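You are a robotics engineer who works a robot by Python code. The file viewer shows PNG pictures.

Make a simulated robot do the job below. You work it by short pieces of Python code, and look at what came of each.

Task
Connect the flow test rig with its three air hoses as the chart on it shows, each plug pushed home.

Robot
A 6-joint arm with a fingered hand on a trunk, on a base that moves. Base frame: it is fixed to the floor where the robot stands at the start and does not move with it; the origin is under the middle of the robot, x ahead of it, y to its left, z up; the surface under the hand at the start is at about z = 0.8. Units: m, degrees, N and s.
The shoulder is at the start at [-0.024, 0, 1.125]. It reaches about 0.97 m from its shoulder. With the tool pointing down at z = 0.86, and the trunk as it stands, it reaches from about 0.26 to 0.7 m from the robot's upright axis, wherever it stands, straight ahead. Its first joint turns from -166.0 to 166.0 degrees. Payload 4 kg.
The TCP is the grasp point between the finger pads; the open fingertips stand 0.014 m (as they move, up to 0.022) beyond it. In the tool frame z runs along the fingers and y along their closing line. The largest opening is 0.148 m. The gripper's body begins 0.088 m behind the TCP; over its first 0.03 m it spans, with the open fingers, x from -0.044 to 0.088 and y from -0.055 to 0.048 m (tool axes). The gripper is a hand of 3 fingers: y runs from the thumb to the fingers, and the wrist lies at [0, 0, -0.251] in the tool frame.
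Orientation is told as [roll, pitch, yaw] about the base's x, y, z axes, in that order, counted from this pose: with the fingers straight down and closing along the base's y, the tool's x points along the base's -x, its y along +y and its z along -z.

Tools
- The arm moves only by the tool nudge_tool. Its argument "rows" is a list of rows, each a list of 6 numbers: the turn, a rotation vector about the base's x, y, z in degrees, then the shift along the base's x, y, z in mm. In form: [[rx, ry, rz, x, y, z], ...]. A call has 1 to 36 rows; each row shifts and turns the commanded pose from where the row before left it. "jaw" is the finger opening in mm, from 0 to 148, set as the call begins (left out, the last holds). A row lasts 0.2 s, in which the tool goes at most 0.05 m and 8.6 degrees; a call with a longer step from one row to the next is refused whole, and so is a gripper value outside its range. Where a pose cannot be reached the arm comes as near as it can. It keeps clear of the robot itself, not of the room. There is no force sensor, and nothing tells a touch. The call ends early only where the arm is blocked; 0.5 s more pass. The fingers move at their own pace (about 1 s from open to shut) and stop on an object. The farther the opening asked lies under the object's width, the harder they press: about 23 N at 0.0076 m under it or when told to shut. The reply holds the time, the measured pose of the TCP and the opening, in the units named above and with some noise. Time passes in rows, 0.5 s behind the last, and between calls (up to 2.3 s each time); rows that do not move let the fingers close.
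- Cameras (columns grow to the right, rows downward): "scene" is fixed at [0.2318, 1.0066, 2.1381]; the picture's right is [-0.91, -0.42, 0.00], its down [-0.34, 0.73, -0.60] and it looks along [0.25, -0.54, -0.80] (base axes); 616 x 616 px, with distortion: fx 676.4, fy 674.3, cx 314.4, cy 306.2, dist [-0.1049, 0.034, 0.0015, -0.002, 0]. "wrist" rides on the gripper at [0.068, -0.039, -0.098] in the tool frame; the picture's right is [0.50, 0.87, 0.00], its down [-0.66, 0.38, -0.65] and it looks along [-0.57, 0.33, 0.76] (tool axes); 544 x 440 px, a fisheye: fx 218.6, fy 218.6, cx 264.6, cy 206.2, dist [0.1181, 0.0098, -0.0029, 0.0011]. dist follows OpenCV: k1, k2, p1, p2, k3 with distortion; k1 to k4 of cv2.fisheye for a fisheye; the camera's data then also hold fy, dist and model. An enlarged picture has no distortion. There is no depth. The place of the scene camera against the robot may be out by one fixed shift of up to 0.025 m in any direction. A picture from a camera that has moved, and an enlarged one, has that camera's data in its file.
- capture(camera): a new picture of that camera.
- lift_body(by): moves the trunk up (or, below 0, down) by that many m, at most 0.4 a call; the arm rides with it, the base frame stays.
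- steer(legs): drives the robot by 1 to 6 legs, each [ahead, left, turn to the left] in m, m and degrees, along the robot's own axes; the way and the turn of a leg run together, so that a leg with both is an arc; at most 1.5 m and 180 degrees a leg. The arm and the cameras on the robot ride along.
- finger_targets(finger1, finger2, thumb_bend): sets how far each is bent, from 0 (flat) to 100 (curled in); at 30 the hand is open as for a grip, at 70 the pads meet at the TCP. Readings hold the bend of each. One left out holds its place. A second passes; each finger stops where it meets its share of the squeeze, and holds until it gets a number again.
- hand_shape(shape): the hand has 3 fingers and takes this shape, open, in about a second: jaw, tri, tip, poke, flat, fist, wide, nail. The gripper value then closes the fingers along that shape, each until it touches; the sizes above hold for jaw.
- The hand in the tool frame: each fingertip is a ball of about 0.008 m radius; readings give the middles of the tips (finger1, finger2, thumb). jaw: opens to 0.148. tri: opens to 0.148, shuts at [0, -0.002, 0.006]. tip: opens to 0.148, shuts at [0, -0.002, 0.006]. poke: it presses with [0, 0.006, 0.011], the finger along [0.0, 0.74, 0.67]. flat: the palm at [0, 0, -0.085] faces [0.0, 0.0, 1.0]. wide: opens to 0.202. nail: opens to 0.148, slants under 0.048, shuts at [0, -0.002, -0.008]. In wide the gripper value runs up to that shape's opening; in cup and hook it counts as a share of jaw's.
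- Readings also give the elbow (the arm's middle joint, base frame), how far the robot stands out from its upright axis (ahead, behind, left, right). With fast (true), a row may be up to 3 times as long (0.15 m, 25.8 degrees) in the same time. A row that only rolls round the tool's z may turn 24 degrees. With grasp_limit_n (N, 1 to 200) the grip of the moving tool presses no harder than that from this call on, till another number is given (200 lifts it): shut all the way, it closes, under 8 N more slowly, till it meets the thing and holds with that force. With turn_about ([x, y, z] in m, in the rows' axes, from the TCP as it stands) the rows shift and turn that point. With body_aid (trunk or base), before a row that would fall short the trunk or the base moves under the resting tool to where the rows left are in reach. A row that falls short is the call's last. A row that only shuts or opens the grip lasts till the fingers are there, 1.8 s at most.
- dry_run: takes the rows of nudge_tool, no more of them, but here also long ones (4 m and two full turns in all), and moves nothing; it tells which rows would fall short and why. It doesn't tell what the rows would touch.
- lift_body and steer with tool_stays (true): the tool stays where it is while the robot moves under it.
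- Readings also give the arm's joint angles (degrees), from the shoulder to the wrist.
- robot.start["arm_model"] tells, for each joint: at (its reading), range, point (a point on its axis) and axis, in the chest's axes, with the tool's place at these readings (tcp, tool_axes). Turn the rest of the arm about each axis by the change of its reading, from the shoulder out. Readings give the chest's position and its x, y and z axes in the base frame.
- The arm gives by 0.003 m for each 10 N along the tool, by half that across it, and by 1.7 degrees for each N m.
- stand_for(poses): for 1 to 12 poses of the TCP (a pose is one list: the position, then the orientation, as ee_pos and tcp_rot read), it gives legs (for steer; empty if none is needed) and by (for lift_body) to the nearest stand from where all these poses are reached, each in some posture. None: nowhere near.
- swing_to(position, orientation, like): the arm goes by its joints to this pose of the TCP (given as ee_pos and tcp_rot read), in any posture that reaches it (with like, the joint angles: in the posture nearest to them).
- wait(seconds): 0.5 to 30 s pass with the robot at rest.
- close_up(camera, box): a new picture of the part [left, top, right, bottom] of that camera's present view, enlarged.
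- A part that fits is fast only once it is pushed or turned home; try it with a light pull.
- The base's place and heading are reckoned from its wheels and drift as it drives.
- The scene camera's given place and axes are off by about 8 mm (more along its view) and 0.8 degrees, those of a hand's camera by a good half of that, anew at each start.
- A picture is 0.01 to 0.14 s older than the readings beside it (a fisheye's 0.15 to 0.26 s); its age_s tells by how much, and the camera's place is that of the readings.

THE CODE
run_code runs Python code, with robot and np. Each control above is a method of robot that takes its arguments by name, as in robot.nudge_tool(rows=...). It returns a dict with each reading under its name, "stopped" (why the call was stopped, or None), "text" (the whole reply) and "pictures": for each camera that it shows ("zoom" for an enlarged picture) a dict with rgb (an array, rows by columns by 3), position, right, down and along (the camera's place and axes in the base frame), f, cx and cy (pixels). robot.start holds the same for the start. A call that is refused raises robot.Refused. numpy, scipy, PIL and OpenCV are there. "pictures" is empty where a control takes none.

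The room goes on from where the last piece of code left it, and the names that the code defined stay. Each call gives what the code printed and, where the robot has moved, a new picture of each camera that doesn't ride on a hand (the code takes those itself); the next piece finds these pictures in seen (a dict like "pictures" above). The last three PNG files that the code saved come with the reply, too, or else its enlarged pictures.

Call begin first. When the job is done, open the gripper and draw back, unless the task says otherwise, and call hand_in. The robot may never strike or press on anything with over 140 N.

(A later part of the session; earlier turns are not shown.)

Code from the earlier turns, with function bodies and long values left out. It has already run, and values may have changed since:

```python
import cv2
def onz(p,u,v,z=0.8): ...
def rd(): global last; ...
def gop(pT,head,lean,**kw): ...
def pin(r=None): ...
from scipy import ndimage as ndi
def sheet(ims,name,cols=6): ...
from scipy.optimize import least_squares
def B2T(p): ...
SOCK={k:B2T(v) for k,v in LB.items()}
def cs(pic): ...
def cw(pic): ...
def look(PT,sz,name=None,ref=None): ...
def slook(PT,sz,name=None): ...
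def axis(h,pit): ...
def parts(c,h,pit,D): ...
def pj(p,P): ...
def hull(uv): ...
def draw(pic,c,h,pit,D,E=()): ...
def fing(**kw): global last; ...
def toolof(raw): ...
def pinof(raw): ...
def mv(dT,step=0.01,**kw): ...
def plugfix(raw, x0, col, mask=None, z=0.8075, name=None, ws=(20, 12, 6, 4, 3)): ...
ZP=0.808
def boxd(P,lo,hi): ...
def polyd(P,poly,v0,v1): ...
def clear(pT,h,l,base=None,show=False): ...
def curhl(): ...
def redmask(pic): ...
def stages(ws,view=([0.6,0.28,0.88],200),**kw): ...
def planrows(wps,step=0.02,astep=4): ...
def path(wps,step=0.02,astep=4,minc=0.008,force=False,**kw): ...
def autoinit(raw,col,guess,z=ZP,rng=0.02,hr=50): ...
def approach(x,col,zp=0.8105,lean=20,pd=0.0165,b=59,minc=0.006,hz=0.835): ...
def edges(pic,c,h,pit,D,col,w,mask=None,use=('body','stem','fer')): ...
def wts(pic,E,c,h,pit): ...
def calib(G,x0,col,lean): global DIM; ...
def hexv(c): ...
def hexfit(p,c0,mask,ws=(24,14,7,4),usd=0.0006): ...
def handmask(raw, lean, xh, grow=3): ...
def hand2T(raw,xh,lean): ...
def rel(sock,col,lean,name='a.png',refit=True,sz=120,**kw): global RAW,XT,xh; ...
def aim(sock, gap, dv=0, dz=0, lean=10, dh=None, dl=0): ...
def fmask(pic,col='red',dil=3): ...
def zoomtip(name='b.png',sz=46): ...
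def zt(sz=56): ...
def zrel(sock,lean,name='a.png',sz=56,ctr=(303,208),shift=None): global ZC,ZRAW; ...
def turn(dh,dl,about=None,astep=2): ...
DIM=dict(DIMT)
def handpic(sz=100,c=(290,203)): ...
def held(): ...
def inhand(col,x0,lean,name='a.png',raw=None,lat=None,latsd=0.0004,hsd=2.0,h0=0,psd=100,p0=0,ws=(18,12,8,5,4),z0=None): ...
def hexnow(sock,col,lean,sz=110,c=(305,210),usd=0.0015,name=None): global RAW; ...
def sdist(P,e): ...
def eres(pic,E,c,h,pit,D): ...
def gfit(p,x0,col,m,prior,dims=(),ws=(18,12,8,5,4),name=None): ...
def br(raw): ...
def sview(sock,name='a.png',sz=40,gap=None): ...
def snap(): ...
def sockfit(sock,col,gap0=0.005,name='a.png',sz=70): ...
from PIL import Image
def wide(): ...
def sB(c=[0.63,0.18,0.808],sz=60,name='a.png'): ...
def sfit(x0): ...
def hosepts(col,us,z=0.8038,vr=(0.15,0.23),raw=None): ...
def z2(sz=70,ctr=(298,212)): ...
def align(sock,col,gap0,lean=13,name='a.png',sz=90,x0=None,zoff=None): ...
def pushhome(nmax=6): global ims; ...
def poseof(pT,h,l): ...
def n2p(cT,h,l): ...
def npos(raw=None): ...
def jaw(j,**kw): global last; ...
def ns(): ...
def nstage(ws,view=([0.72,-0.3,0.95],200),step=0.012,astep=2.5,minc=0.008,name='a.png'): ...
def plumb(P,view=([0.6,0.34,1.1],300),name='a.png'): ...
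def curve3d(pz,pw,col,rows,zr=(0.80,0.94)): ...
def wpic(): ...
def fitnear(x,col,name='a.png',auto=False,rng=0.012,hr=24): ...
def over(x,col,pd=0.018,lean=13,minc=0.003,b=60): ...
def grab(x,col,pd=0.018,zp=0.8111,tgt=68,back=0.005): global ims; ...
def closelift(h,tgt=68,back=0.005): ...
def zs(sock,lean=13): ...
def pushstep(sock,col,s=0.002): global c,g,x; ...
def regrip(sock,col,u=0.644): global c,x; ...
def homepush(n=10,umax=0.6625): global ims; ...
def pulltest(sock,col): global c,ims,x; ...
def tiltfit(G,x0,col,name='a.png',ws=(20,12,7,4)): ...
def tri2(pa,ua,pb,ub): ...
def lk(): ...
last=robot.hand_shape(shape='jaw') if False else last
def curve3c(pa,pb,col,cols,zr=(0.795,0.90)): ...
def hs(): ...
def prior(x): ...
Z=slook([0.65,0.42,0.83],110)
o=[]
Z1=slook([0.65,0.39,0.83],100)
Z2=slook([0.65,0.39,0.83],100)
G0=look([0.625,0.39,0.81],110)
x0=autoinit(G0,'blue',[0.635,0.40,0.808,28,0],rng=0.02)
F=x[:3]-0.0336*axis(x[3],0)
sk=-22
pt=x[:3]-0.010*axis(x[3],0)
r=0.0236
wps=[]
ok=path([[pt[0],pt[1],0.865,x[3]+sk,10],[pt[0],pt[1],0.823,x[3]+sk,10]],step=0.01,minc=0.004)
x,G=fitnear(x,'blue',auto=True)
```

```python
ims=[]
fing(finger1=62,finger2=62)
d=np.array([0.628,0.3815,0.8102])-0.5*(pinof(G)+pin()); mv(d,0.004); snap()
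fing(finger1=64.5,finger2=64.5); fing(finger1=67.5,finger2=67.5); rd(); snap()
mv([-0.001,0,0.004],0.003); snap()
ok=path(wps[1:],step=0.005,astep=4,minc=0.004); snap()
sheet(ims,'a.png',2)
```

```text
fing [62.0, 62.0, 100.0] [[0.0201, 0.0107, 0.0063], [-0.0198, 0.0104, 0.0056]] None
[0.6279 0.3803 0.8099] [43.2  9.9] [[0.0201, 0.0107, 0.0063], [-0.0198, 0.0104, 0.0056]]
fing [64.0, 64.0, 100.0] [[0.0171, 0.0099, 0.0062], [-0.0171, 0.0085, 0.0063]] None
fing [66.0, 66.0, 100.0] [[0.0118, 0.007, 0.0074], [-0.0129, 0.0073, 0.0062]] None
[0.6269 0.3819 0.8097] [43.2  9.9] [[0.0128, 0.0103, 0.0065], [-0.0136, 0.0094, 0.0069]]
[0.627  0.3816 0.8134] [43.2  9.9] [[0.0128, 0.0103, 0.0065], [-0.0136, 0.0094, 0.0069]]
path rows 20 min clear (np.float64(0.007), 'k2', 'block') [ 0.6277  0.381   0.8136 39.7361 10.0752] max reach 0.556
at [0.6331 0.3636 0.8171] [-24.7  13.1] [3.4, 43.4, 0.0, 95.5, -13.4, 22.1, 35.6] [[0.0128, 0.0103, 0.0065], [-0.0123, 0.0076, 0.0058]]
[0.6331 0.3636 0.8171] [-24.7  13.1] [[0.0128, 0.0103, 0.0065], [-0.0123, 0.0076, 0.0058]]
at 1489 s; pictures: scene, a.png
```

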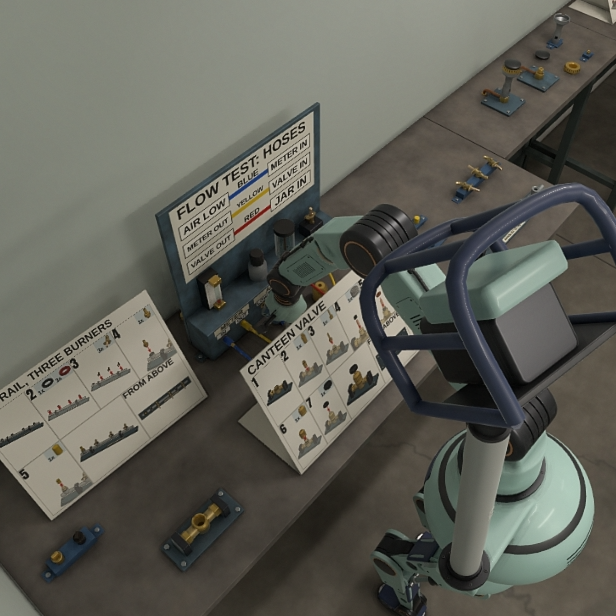

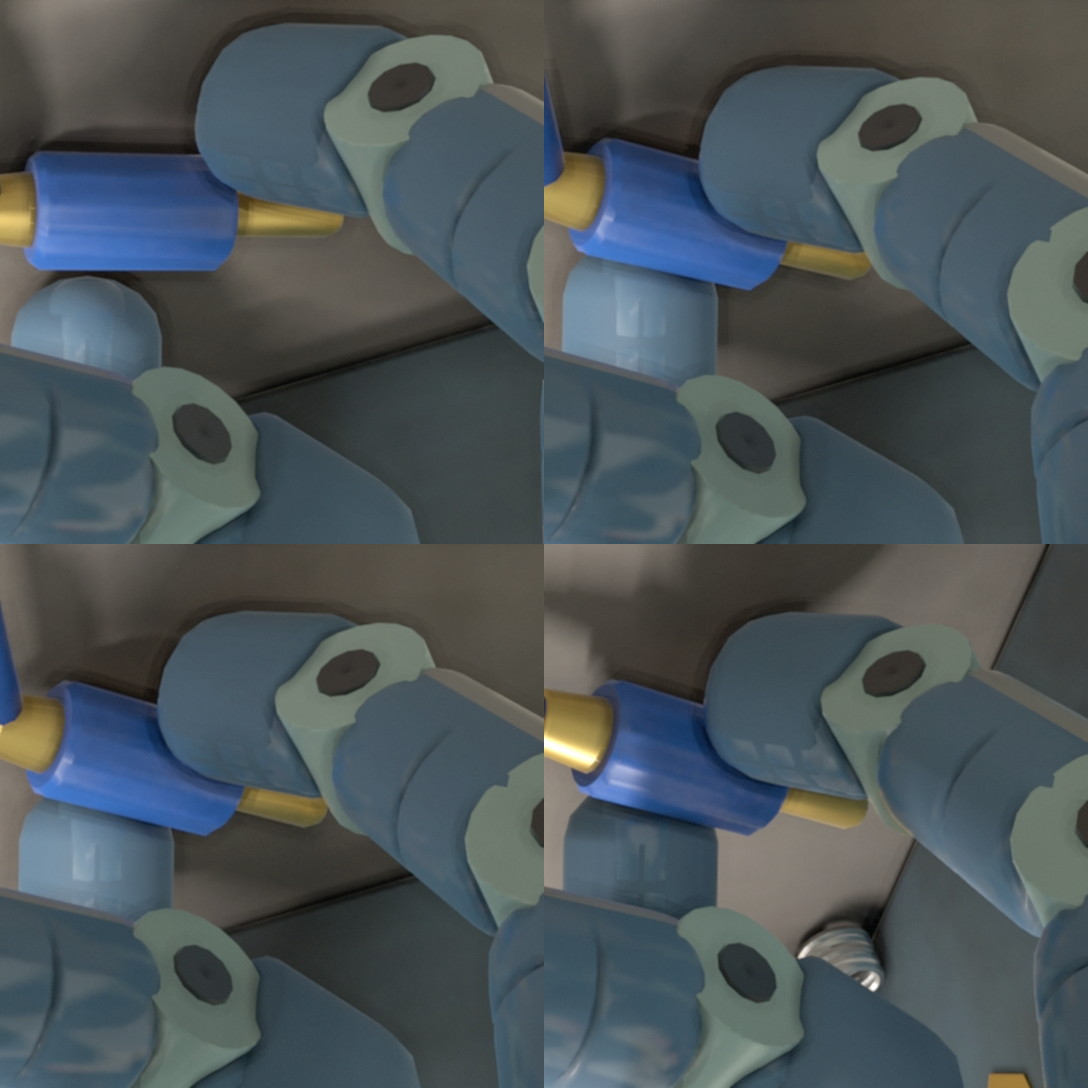

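```python
mv([-0.002,0,0.01],0.005)
xh,_=inhand('blue',[0.010,0.0,-0.002,4,2],13,name='c.png',hsd=8,h0=4,latsd=0.0007,psd=6,p0=2,z0=-0.0025)
a=aim('AL',0.006,lean=13); print(a,clear(a[:3],a[3],a[4]))
ok=abs(xh[3])<15 and path([[a[0]-0.015,a[1]-0.005,a[2],a[3]-6,a[4]],a],step=0.008,astep=5)
ims=[]
if ok:
    xh,_=inhand('blue',xh,13,name='b.png',hsd=6,h0=xh[3],latsd=0.0007,psd=8,p0=xh[4],z0=-0.003)
    d,d2=zs('AL'); sheet(ims,'a.png',1); print(last['time'])
```

```text
inhand c [12.8 -0.2 -2.1] h,p [2.5 2.2] tip [28.8  0.5 -1.4] {'body': 31, 'stem': 17, 'fer': 36} pri [-1.6 -0.2  0.  -0.2]
[ 0.6445  0.3822  0.8518 -2.5312 13.    ] (np.float64(0.016), np.float64(0.5418586505391502), (np.float64(0.016), 'tt', 'block'))
path rows 6 min clear (np.float64(0.016), 'tt', 'block') [ 0.6445  0.3822  0.8518 -2.5312 13.    ] max reach 0.542
at [0.6451 0.3837 0.8489] [-3.  12.7] [4.0, 40.2, 0.0, 94.8, 0.5, 24.8, 1.0] [[0.0128, 0.0103, 0.0065], [-0.0123, 0.0076, 0.0058]]
inhand c [12.9 -0.5 -1.9] h,p [1.4 3.9] tip [29.  -0.1 -0.8] {'body': 31, 'stem': 18, 'fer': 38} pri [-1.5 -0.2  0.2 -0.1]
hole-tip [5.7 0.5 3.3] if touching [5.  8.7] px tip [357. 283.] hole [417. 317.] nE 50 hex-model [-0.2  0.7  0.7] J [[7.9, 6.4, 3.6], [1.9, -6.7, 7.9]]
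    [0.6451 0.3837 0.8489] [[0.0128, 0.0103, 0.0065], [-0.0123, 0.0076, 0.0058]]
1492.0
at 1492 s; pictures: scene, c.png, b.png, a.png
```

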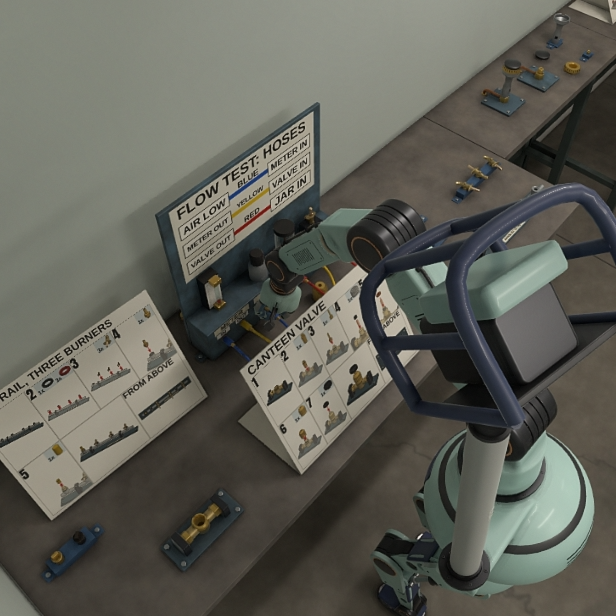

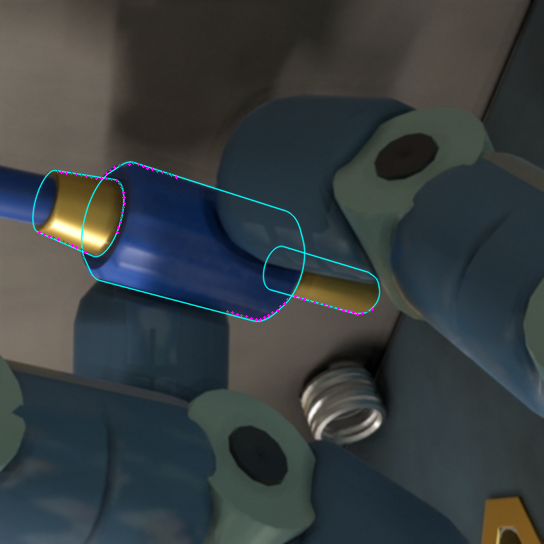

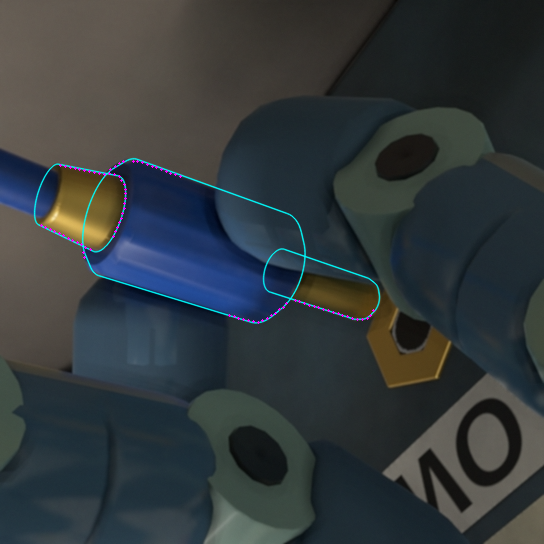

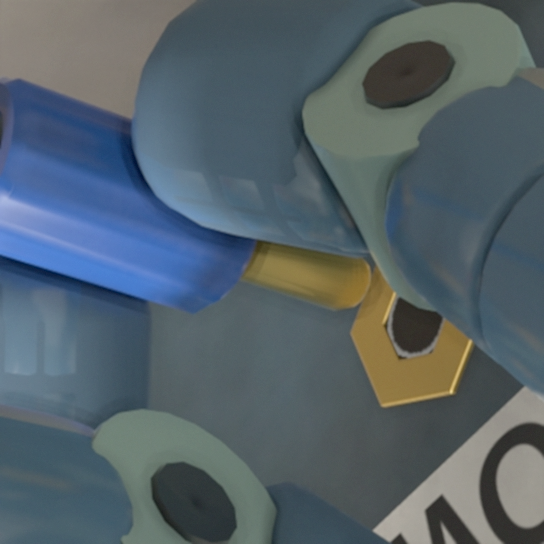

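```python
ims=[]
mv([0.003,0.0026,0.0058],0.003); d,d2=zs('AL')
e=np.clip(d2,-0.0025,0.0025); s=float(np.clip(d[0]-0.0003,0,0.003))
mv([s,-0.79*s+e[1],-0.95*s+e[2]],0.002); d,d2=zs('AL')
sheet(ims,'a.png',2); print(last['time'])
```

```text
hole-tip [ 2.6 -1.2 -2.3] if touching [0.8 0.2] px tip [357. 283.] hole [362. 279.] nE 46 hex-model [-0.1  0.7  1.5] J [[7.8, 6.1, 3.3], [2.0, -6.7, 7.6]]
    [0.6472 0.3853 0.8558] [[0.0128, 0.0103, 0.0065], [-0.0123, 0.0076, 0.0058]]
hole-tip [ 1.1 -0.9 -1.7] if touching [ 0.  -0.6] px tip [357. 283.] hole [355. 279.] nE 48 hex-model [-0.1  0.6  1.8] J [[7.9, 6.2, 3.3], [2.1, -6.7, 7.6]]
    [0.65   0.3848 0.8538] [[0.0128, 0.0103, 0.0065], [-0.0123, 0.0076, 0.0058]]
1494.7
at 1495 s; pictures: scene, a.png
```

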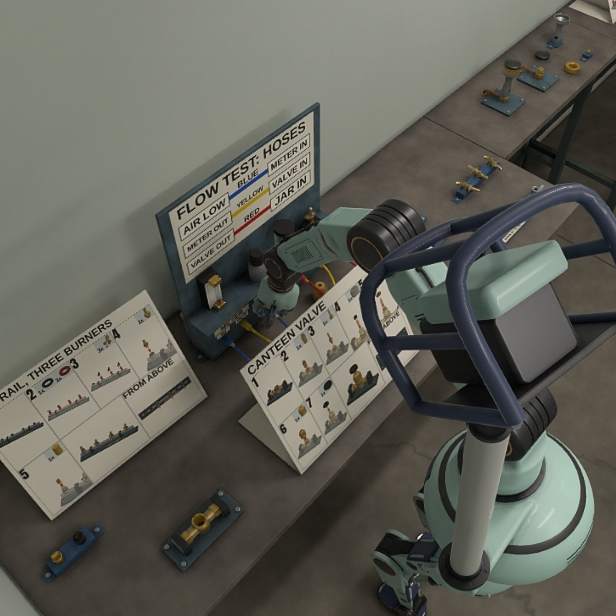

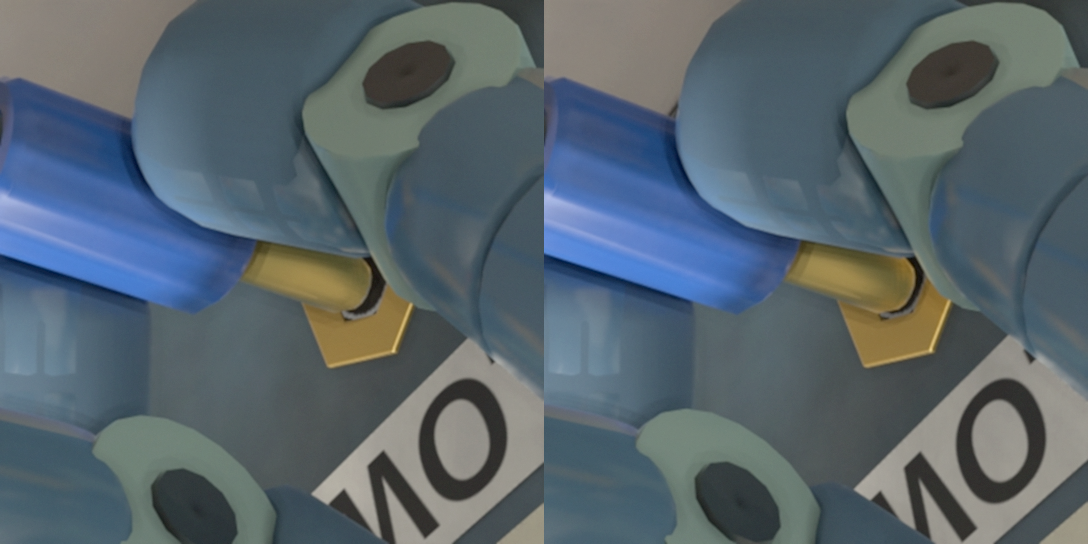

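```python
ims=[]
mv([0.002,-0.001,-0.0017],0.002); d,d2=zs('AL')
mv([0.002,-0.0003,-0.0003],0.002); d,d2=zs('AL')
x,c,im=align('AL','blue',0.013,name='b.png',sz=100); g=c[0]-x[0]
sheet(ims,'a.png',2); print(last['time'])
```

```text
hole-tip [-1.1  1.5 -0.3] if touching [ 0.6 -1.4] px tip [357. 283.] hole [357. 268.] nE 42 hex-model [-0.2 -0.1  1.2] J [[8.1, 6.3, 3.4], [2.1, -6.9, 7.7]]
    [0.6524 0.3815 0.8525] [[0.0128, 0.0103, 0.0065], [-0.0123, 0.0076, 0.0058]]
hole-tip [-2.5  0.8 -0.9] if touching [-1.1 -3.3] px tip [357. 283.] hole [339. 266.] nE 47 hex-model [-0.  -0.   1.7] J [[8.1, 6.2, 3.3], [2.2, -6.9, 7.7]]
    [0.6535 0.3816 0.8519] [[0.0128, 0.0103, 0.0065], [-0.0123, 0.0076, 0.0058]]
AL gap 12.9 h,p [0.5 4.8] {'body': 27, 'stem': 0, 'fer': 39} [-0.5  0.7 -1.4  0.3] hex [-0.1 -0.   1.8] 32 mid-hole [-23.5   0.7   2.3]
1497.0
at 1497 s; pictures: scene, b.png, a.png
```

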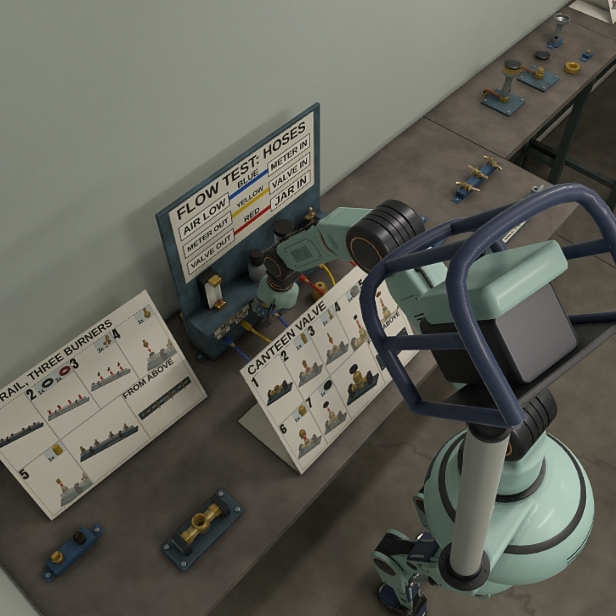

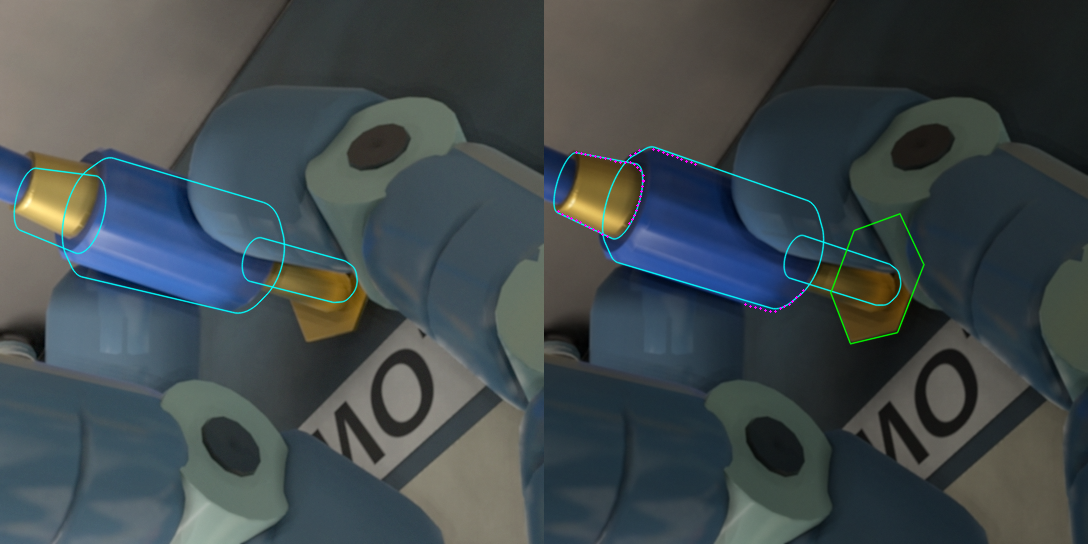

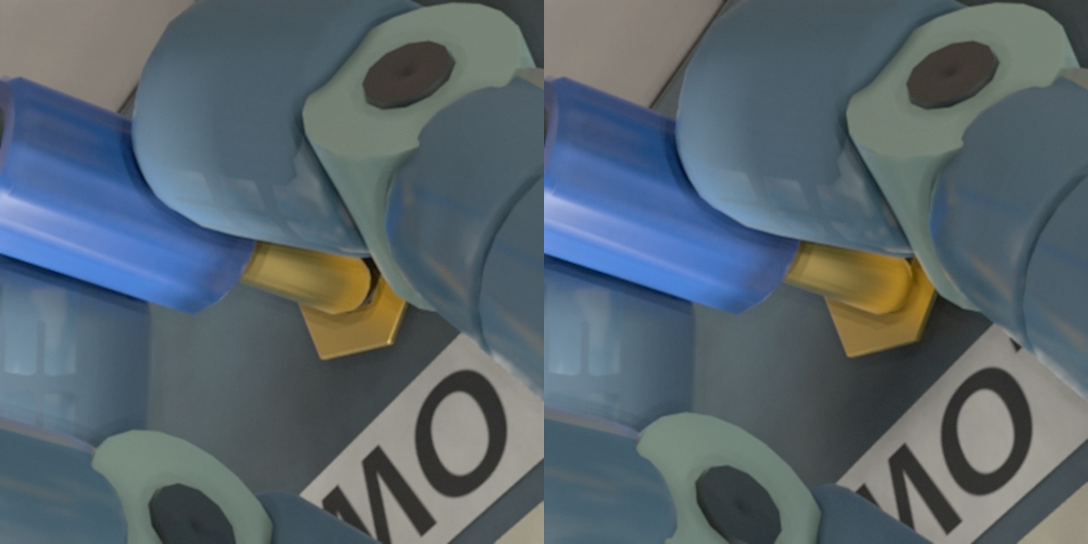

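```python
ims=[]
mv([-0.0004,-0.0009,-0.0029],0.002); d,d2=zs('AL')
e=np.clip(d2,-0.002,0.002); s=0.0013
mv([s,-0.6*s+e[1]*0.8,-0.7*s+e[2]*0.8],0.002); d,d2=zs('AL')
sheet(ims,'a.png',2); print(last['time'])
```

```text
hole-tip [-2.7  1.1  3.2] if touching [-1.   0.7] px tip [357. 283.] hole [353. 296.] nE 56 hex-model [-0.4 -1.4  2.2] J [[8.2, 6.4, 3.4], [2.1, -6.9, 8.0]]
    [0.6522 0.383  0.8498] [[0.0128, 0.0103, 0.0065], [-0.0123, 0.0076, 0.0058]]
hole-tip [-3.2  1.8  2.3] if touching [-0.8 -0.8] px tip [357. 283.] hole [349. 282.] nE 53 hex-model [-0.3 -0.8  0.4] J [[8.2, 6.4, 3.4], [2.1, -7.0, 7.9]]
    [0.6535 0.3809 0.8488] [[0.0128, 0.0103, 0.0065], [-0.0123, 0.0076, 0.0058]]
1499.2
at 1499 s; pictures: scene, a.png
```

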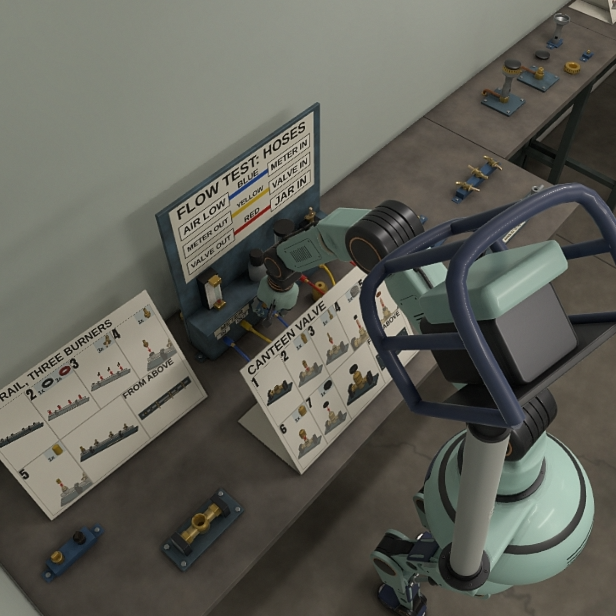

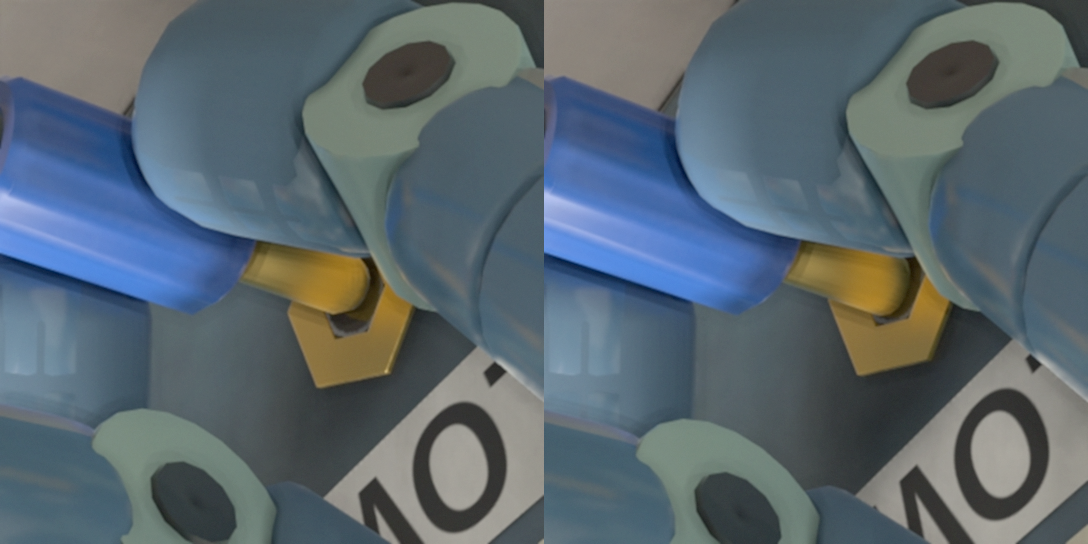

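```python
ims=[]
mv([0.002,0,0],0.002); d,d2=zs('AL')
mv([0.0015,0,0.0003],0.002); d,d2=zs('AL')
x,c,im=align('AL','blue',0.012,name='b.png',sz=100); g=c[0]-x[0]
sheet(ims,'a.png',2); print(last['time'],clear(pin(),*curhl()))
```

```text
hole-tip [-7.2  3.8  3.5] if touching [-1.8 -3.4] px tip [357. 283.] hole [333. 269.] nE 54 hex-model [-0.2 -0.1  2.9] J [[8.5, 6.5, 3.4], [2.2, -7.2, 8.1]]
    [0.6565 0.3804 0.8491] [[0.0128, 0.0103, 0.0065], [-0.0131, 0.0091, 0.0047]]
hole-tip [-7.9  3.7  3.2] if touching [-2.5 -4.4] px tip [357. 283.] hole [325. 265.] nE 53 hex-model [-0.2  0.3  1.3] J [[8.5, 6.5, 3.4], [2.3, -7.2, 8.1]]
    [0.6571 0.379  0.85  ] [[0.0131, 0.0103, 0.0063], [-0.0131, 0.0091, 0.0047]]
AL gap 8.6 h,p [ 6.4 10.9] {'body': 19, 'stem': 1, 'fer': 42} [ 0.1 -0.5  0.6  0.7] hex [-0.2  0.2  1.4] 36 mid-hole [-17.5  -2.5  -1. ]
1501.3 (np.float64(0.003), np.float64(0.5566423970773982), (np.float64(0.003), 'tt', 'block'))
at 1501 s; pictures: scene, b.png, a.png
```

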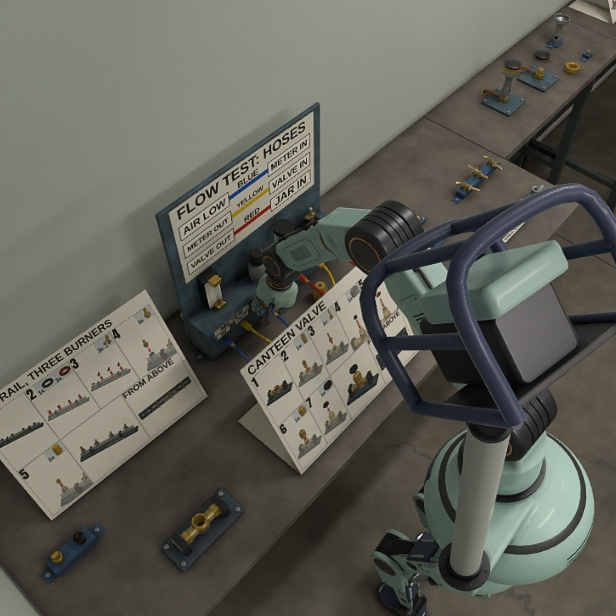

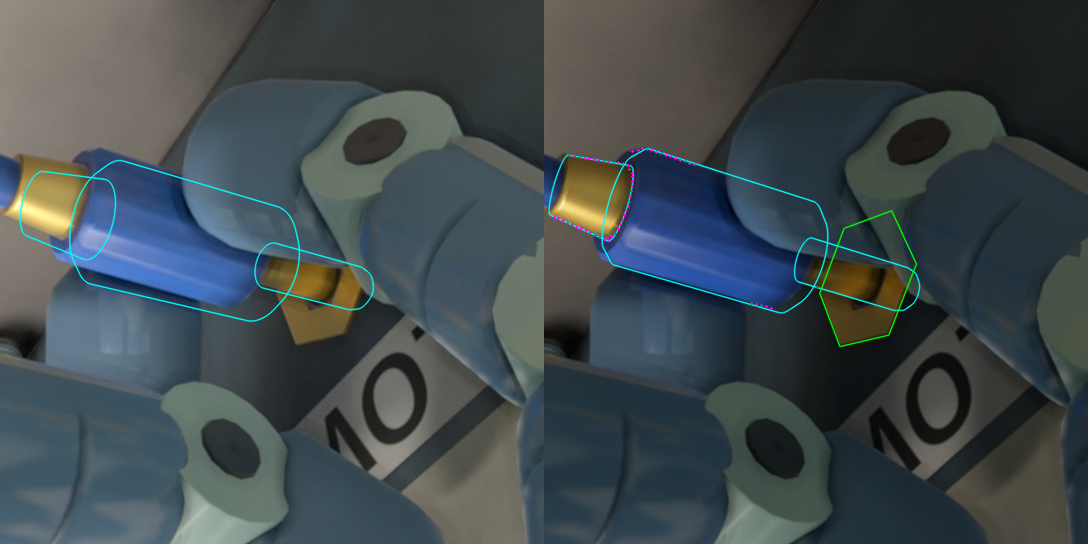

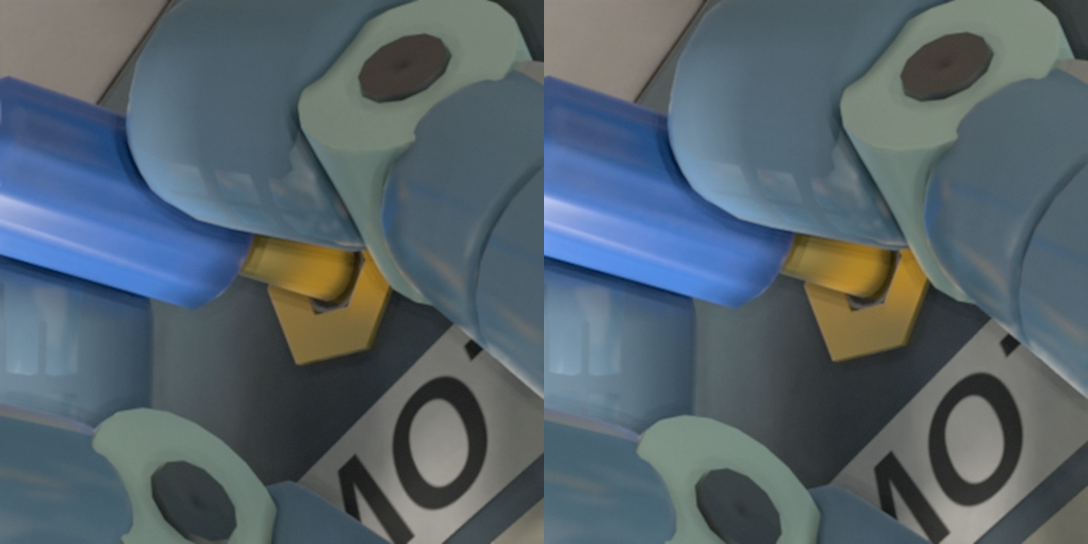

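```python
def align2(sock,col,gap0,lean=13,sz=110):
    raw=handpic(sz,(288,205)); p=cw(raw)
    f=cv2.GaussianBlur(raw['rgb'].astype(np.float32),(0,0),1.2); s_=f.sum(2)+20
    blue=ndi.binary_closing((f[...,2]-f[...,1])/s_>0.10,iterations=3)
    hm=ndi.binary_dilation(fmask(raw,col,0)&~blue&handmask(raw,lean,None,4),iterations=6)
    pm=np.zeros(hm.shape,np.uint8)
    for v in parts(SOCK[sock]-[gap0,0,0],0,0,{k:v*1.2 for k,v in DIM.items()}).values(): cv2.fillConvexPoly(pm,hull(pj(p,v)).astype(np.int32),1)
    c,E=hexfit(p,SOCK[sock],hm|(pm>0),usd=0.001)
    if c is None: c=SOCK[sock]; print('no hex')
    P,R=toolof(raw); ft=np.array(last['fingertips']); mid=B2T(P+R@((ft[0]+ft[1])/2+[0,0.003,0]))
    def prior(x):
        a=axis(x[3],x[4]); q=x[:3]+a*(c[0]-x[0])/a[0]
        return [(q[1]-c[1])/0.0004,(q[2]-c[2])/0.0004,x[3]/8,x[4]/10]
    x=np.r_[c-[gap0,0,0],0,0]
    for w in (26,16,10,6,4):
        E=edges(p,x[:3],x[3],x[4],DIM,col,w,hm,use=('body','fer')); ks=np.array([e[0] for e in E]); wt=np.where(ks=='body',1.0,0.35)
        x=least_squares(lambda y:np.r_[eres(p,E,y[:3],y[3],y[4],DIM)*wt/max(w/5,1.2),prior(y)],x,x_scale=[.001]*3+[1,1],loss='soft_l1').x
    im=draw(dict(p,rgb=br(raw)),x[:3],x[3],x[4],DIM,E); cv2.polylines(im,[np.round(pj(p,hexv(c))*16).astype(np.int32)],True,(0,255,0),1,cv2.LINE_AA,4)
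    print(sock,'gap',round((c[0]-x[0])*1000,1),'h,p',x[3:5].round(1),(ks=='body').sum(),np.round(prior(x),1),'hex',((c-SOCK[sock])*1000).round(1),'mid-hole',((mid-c)*1000).round(1))
    return x,c,im
ims=[]
x,c,im=align2('AL','blue',0.012); ims.append(im)
mv([-0.0003,0.0015,0.0015],0.001); x,c,im=align2('AL','blue',0.012); ims.append(im)
turn(1,6,about=[0,0.012,0.008]); print(pin(),last['fingertips'][:2]); x,c,im=align2('AL','blue',0.012,lean=19); ims.append(im)
print(last['time'],clear(pin(),*curhl())); sheet(ims,'a.png',3)
```

```text
AL gap 9.7 h,p [1.5 4. ] 55 [-4.7 -7.1  0.2  0.4] hex [-0.1  0.2  1.4] mid-hole [-17.6  -2.4  -1. ]
AL gap 9.4 h,p [0.2 1.4] 54 [-4.3 -6.6  0.   0.1] hex [-0.1  0.7  1.2] mid-hole [-17.1  -2.1   0. ]
[0.6575 0.3816 0.8508] [[0.013, 0.0105, 0.0059], [-0.0131, 0.0091, 0.0047]]
AL gap 10.3 h,p [-0.3  2.1] 52 [-1.  -3.9 -0.   0.2] hex [-0.2 -0.8  2. ] mid-hole [-18.   -0.9   0.7]
1504.1 (np.float64(0.008), np.float64(0.5315119967629456), (np.float64(0.008), 'tt', 'block'))
at 1504 s; pictures: scene, a.png
```

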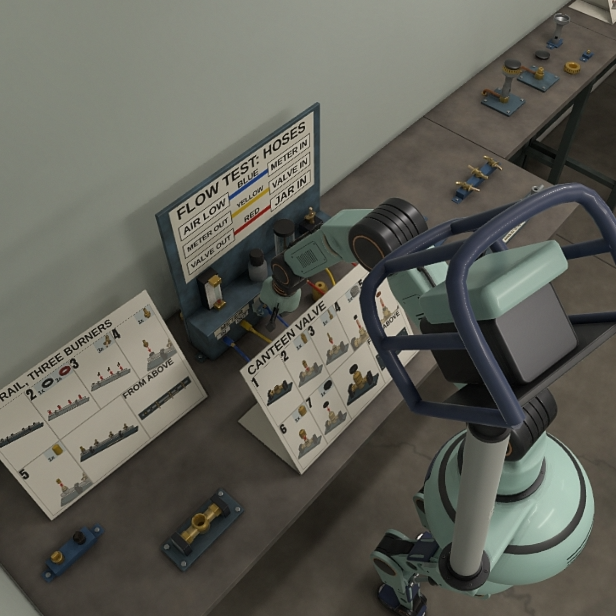

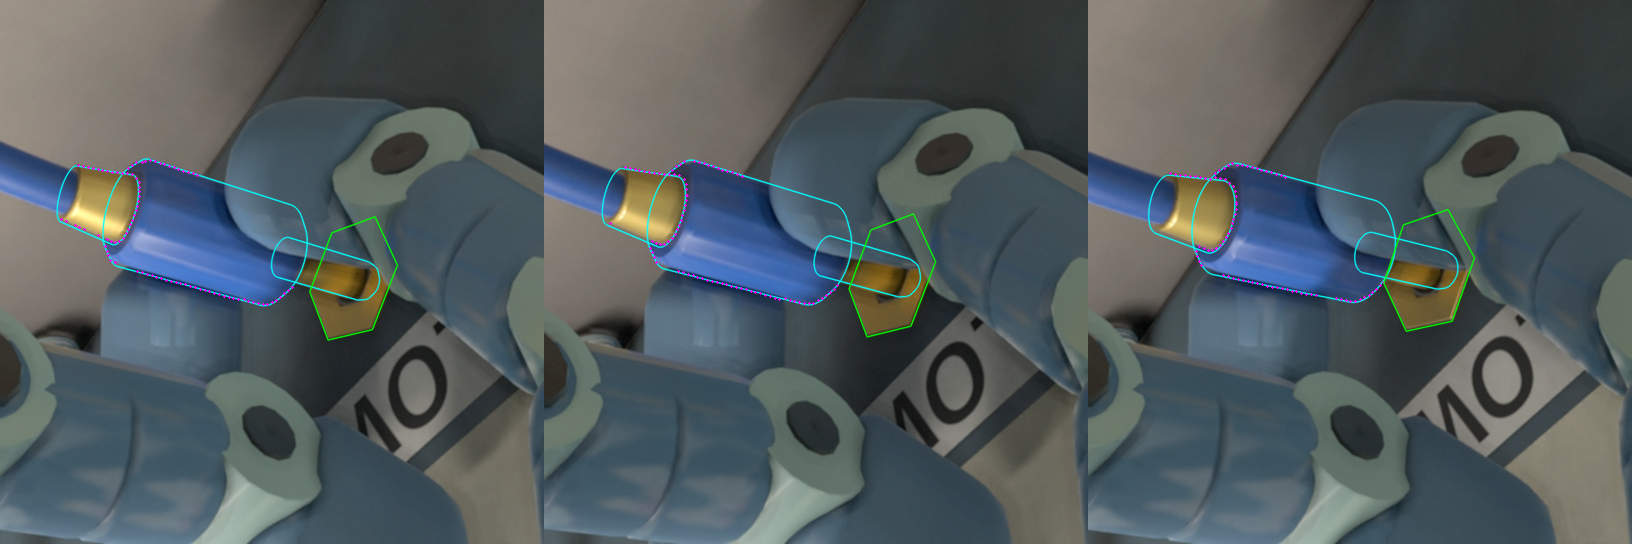

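```python
ims=[]
for i in range(3):
    mv([0.002,float(np.clip(np.radians(x[3])*0.02,-0.001,0.001)),float(np.clip(np.radians(x[4])*0.014,-0.0007,0.0007))],0.001); print(pin(),last['fingertips'][:2])
    x,c,im=align2('AL','blue',c[0]-x[0]-0.001,lean=19); ims.append(im)
    cl=clear(pin(),*curhl()); print(cl)
    if cl[0]<0.0035: break
print(last['time']); sheet(ims,'a.png',3)
```

```text
[0.6578 0.3822 0.8506] [[0.013, 0.0105, 0.0059], [-0.0131, 0.0091, 0.0047]]
AL gap 10.2 h,p [-0.6  0.6] 54 [-1.  -3.3 -0.1  0.1] hex [-0.1  0.1  1.8] mid-hole [-17.3  -0.9   1.5]
(np.float64(0.008), np.float64(0.5319536463454398), (np.float64(0.008), 'tt', 'block'))
[0.661  0.3804 0.8518] [[0.0123, 0.0098, 0.0064], [-0.0118, 0.0073, 0.005]]
AL gap 9.7 h,p [-0.6  1. ] 51 [-0.7 -3.  -0.1  0.1] hex [-0.2  0.1  0.5] mid-hole [-17.   -0.6   0.7]
(np.float64(0.004), np.float64(0.5353256808065923), (np.float64(0.004), 'tt', 'block'))
[0.6621 0.3801 0.8521] [[0.0133, 0.0088, 0.0064], [-0.0118, 0.0073, 0.005]]
AL gap 9.3 h,p [1.2 0.2] 55 [-1.2 -2.1  0.2  0. ] hex [-0.3 -0.6  0.9] mid-hole [-16.1  -0.9   1.3]
(np.float64(0.003), np.float64(0.5363912470220028), (np.float64(0.003), 'tt', 'block'))
1507.7
at 1508 s; pictures: scene, a.png
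```

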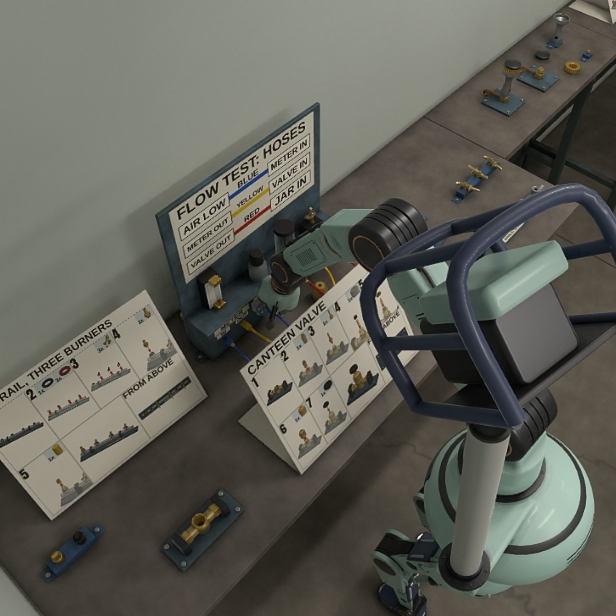

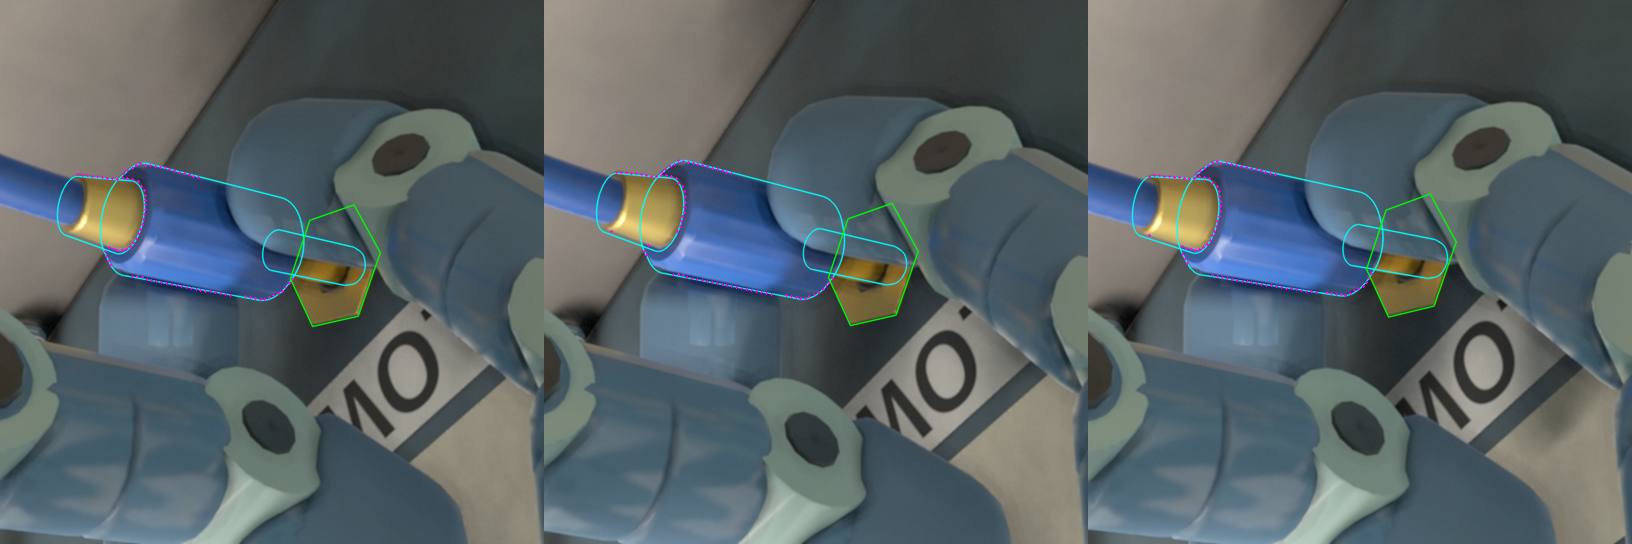

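```python
ims=[]
turn(0,3,about=[0,0.012,0.008]); mv([0.002,0.0005,0],0.001); print(pin(),last['fingertips'][:2],clear(pin(),*curhl()))
x,c,im=align2('AL','blue',0.008,lean=22); ims.append(im); g=c[0]-x[0]
mv([-0.003,0,0],0.001)
fing(finger1=64.5,finger2=64.5); snap()
fing(finger1=61,finger2=61); snap()
ur=float(np.clip(0.650-g-0.0005,0.640,0.645))
path([[ur,SOCK['AL'][1],0.8505,0,15]],step=0.004,astep=2,minc=0.002)
gop([ur,SOCK['AL'][1],0.850],0,15,step=0.002); rd()
x,c=sockfit('AL','blue',g,sz=100); G=handpic(); print(pin(),pinof(G)); sheet(ims,'b.png',3)
```

```text
[0.6647 0.3815 0.8506] [[0.0132, 0.0081, 0.0061], [-0.0118, 0.0073, 0.005]] (np.float64(0.003), np.float64(0.5257442760022425), (np.float64(0.003), 'tt', 'block'))
AL gap 6.4 h,p [-1.8  1.6] 49 [-2.7 -3.5 -0.2  0.2] hex [-0.1  0.4  0.6] mid-hole [-12.9  -0.    0.9]
fing [64.0, 64.0, 100.0] [[0.0165, 0.0098, 0.0064], [-0.0176, 0.0094, 0.0065]] None
[0.6633 0.3815 0.8504] [-1.5 21.9] [[0.0165, 0.0098, 0.0064], [-0.0176, 0.0094, 0.0065]]
fing [61.0, 61.0, 100.0] [[0.021, 0.0119, 0.0064], [-0.0204, 0.0123, 0.0064]] None
[0.6633 0.3815 0.8504] [-1.5 21.8] [[0.021, 0.0119, 0.0064], [-0.0204, 0.0123, 0.0064]]
path rows 6 min clear (np.float64(0.007), 'tt', 'block') [ 0.6599  0.3815  0.8504 -1.2774 20.6667] max reach 0.532
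at [0.6417 0.3814 0.8525] [-0.2 14.8] [4.6, 38.9, 0.0, 97.5, 3.0, 21.1, -4.5] [[0.021, 0.0119, 0.0064], [-0.0204, 0.0123, 0.0064]]
AL gap mm 8.2 h,p [-2.2  1. ] {'body': 42, 'stem': 16, 'fer': 39} [ 0.2 -1.1 -0.7  0.3] hex [-0.4  0.2  1.6] 43
[0.643  0.3818 0.8502] [0.6426 0.3821 0.8499]
at 1518 s; pictures: scene, a.png, b.png
```

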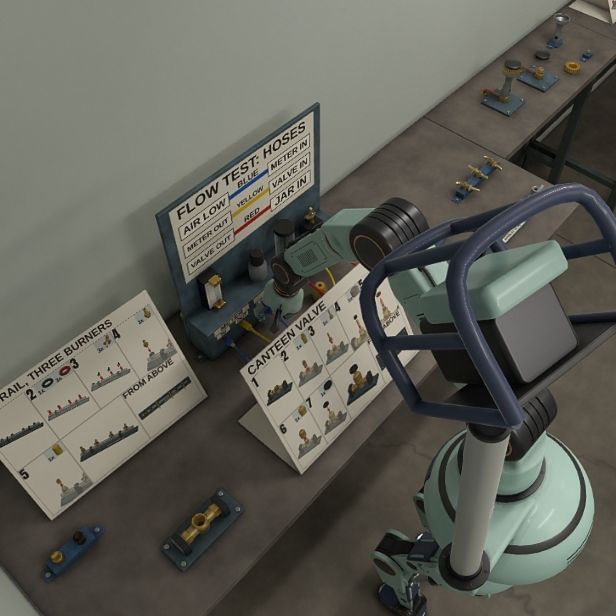

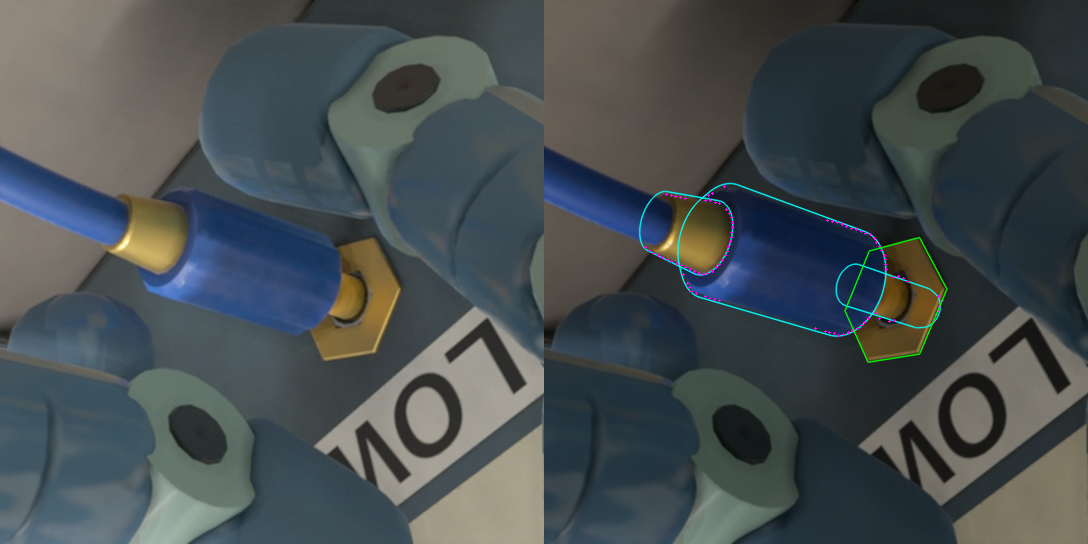

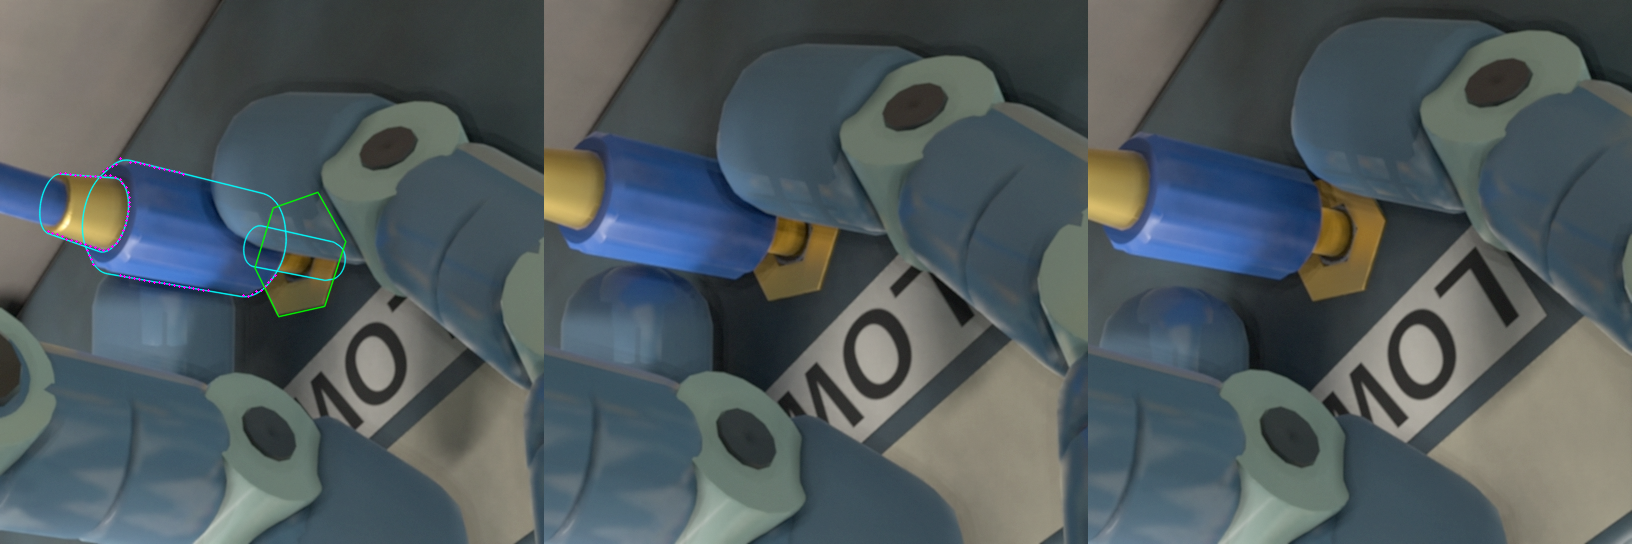

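```python
ims=[]
fing(finger1=64,finger2=64); fing(finger1=70,finger2=70); rd(); snap()
mv([0.001,0,0.001],0.001); snap()
homepush(10)
```

```text
fing [64.0, 64.0, 100.0] [[0.0164, 0.0102, 0.006], [-0.0176, 0.0103, 0.0058]] None
fing [68.0, 68.0, 100.0] [[0.0085, 0.0036, 0.008], [-0.0089, 0.0039, 0.0086]] None
[0.6432 0.3834 0.8494] [ 0.1 15.3] [[0.0091, 0.0044, 0.0068], [-0.0089, 0.0048, 0.0069]]
[0.6434 0.3807 0.8492] [ 0.1 15.2] [[0.009, 0.0037, 0.0069], [-0.0089, 0.0048, 0.0069]]
[0.6458 0.3806 0.8501] [ 0.2 15.2] [[0.009, 0.0019, 0.0073], [-0.0085, 0.0027, 0.0072]]
[0.6479 0.3818 0.8504] [ 0.2 15.2] [[0.0088, 0.0003, 0.0064], [-0.0086, 0.0005, 0.0057]]
[0.6479 0.3825 0.8513] [ 0.2 15.2] [[0.0093, 0.0006, 0.0056], [-0.0086, 0.0005, 0.0057]]
[0.6501 0.3822 0.8511] [ 0.2 15.2] [[0.0088, -0.0008, 0.0058], [-0.0083, -0.0008, 0.0059]]
[0.6501 0.3809 0.8493] [ 0.2 15. ] [[0.0113, 0.003, 0.0061], [-0.0102, 0.0022, 0.006]]
[0.6525 0.3814 0.8505] [ 0.2 15. ] [[0.0106, 0.0009, 0.0057], [-0.007, 0.0007, 0.006]]
[0.6525 0.3798 0.8506] [ 0.2 14.9] [[0.0105, 0.0012, 0.0059], [-0.0089, 0.0005, 0.006]]
[0.6548 0.3799 0.8511] [ 0.2 14.9] [[0.0097, -0.0002, 0.0064], [-0.0088, -0.0002, 0.006]]
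[0.655  0.3824 0.85  ] [ 0.2 14.8] [[0.0102, -0.0008, 0.006], [-0.0084, -0.0008, 0.0058]]
[0.6561 0.3821 0.8493] [ 0.2 14.8] [[0.0101, -0.0011, 0.0069], [-0.0117, -0.001, 0.0048]]
at 1532 s; pictures: scene, a.png
```

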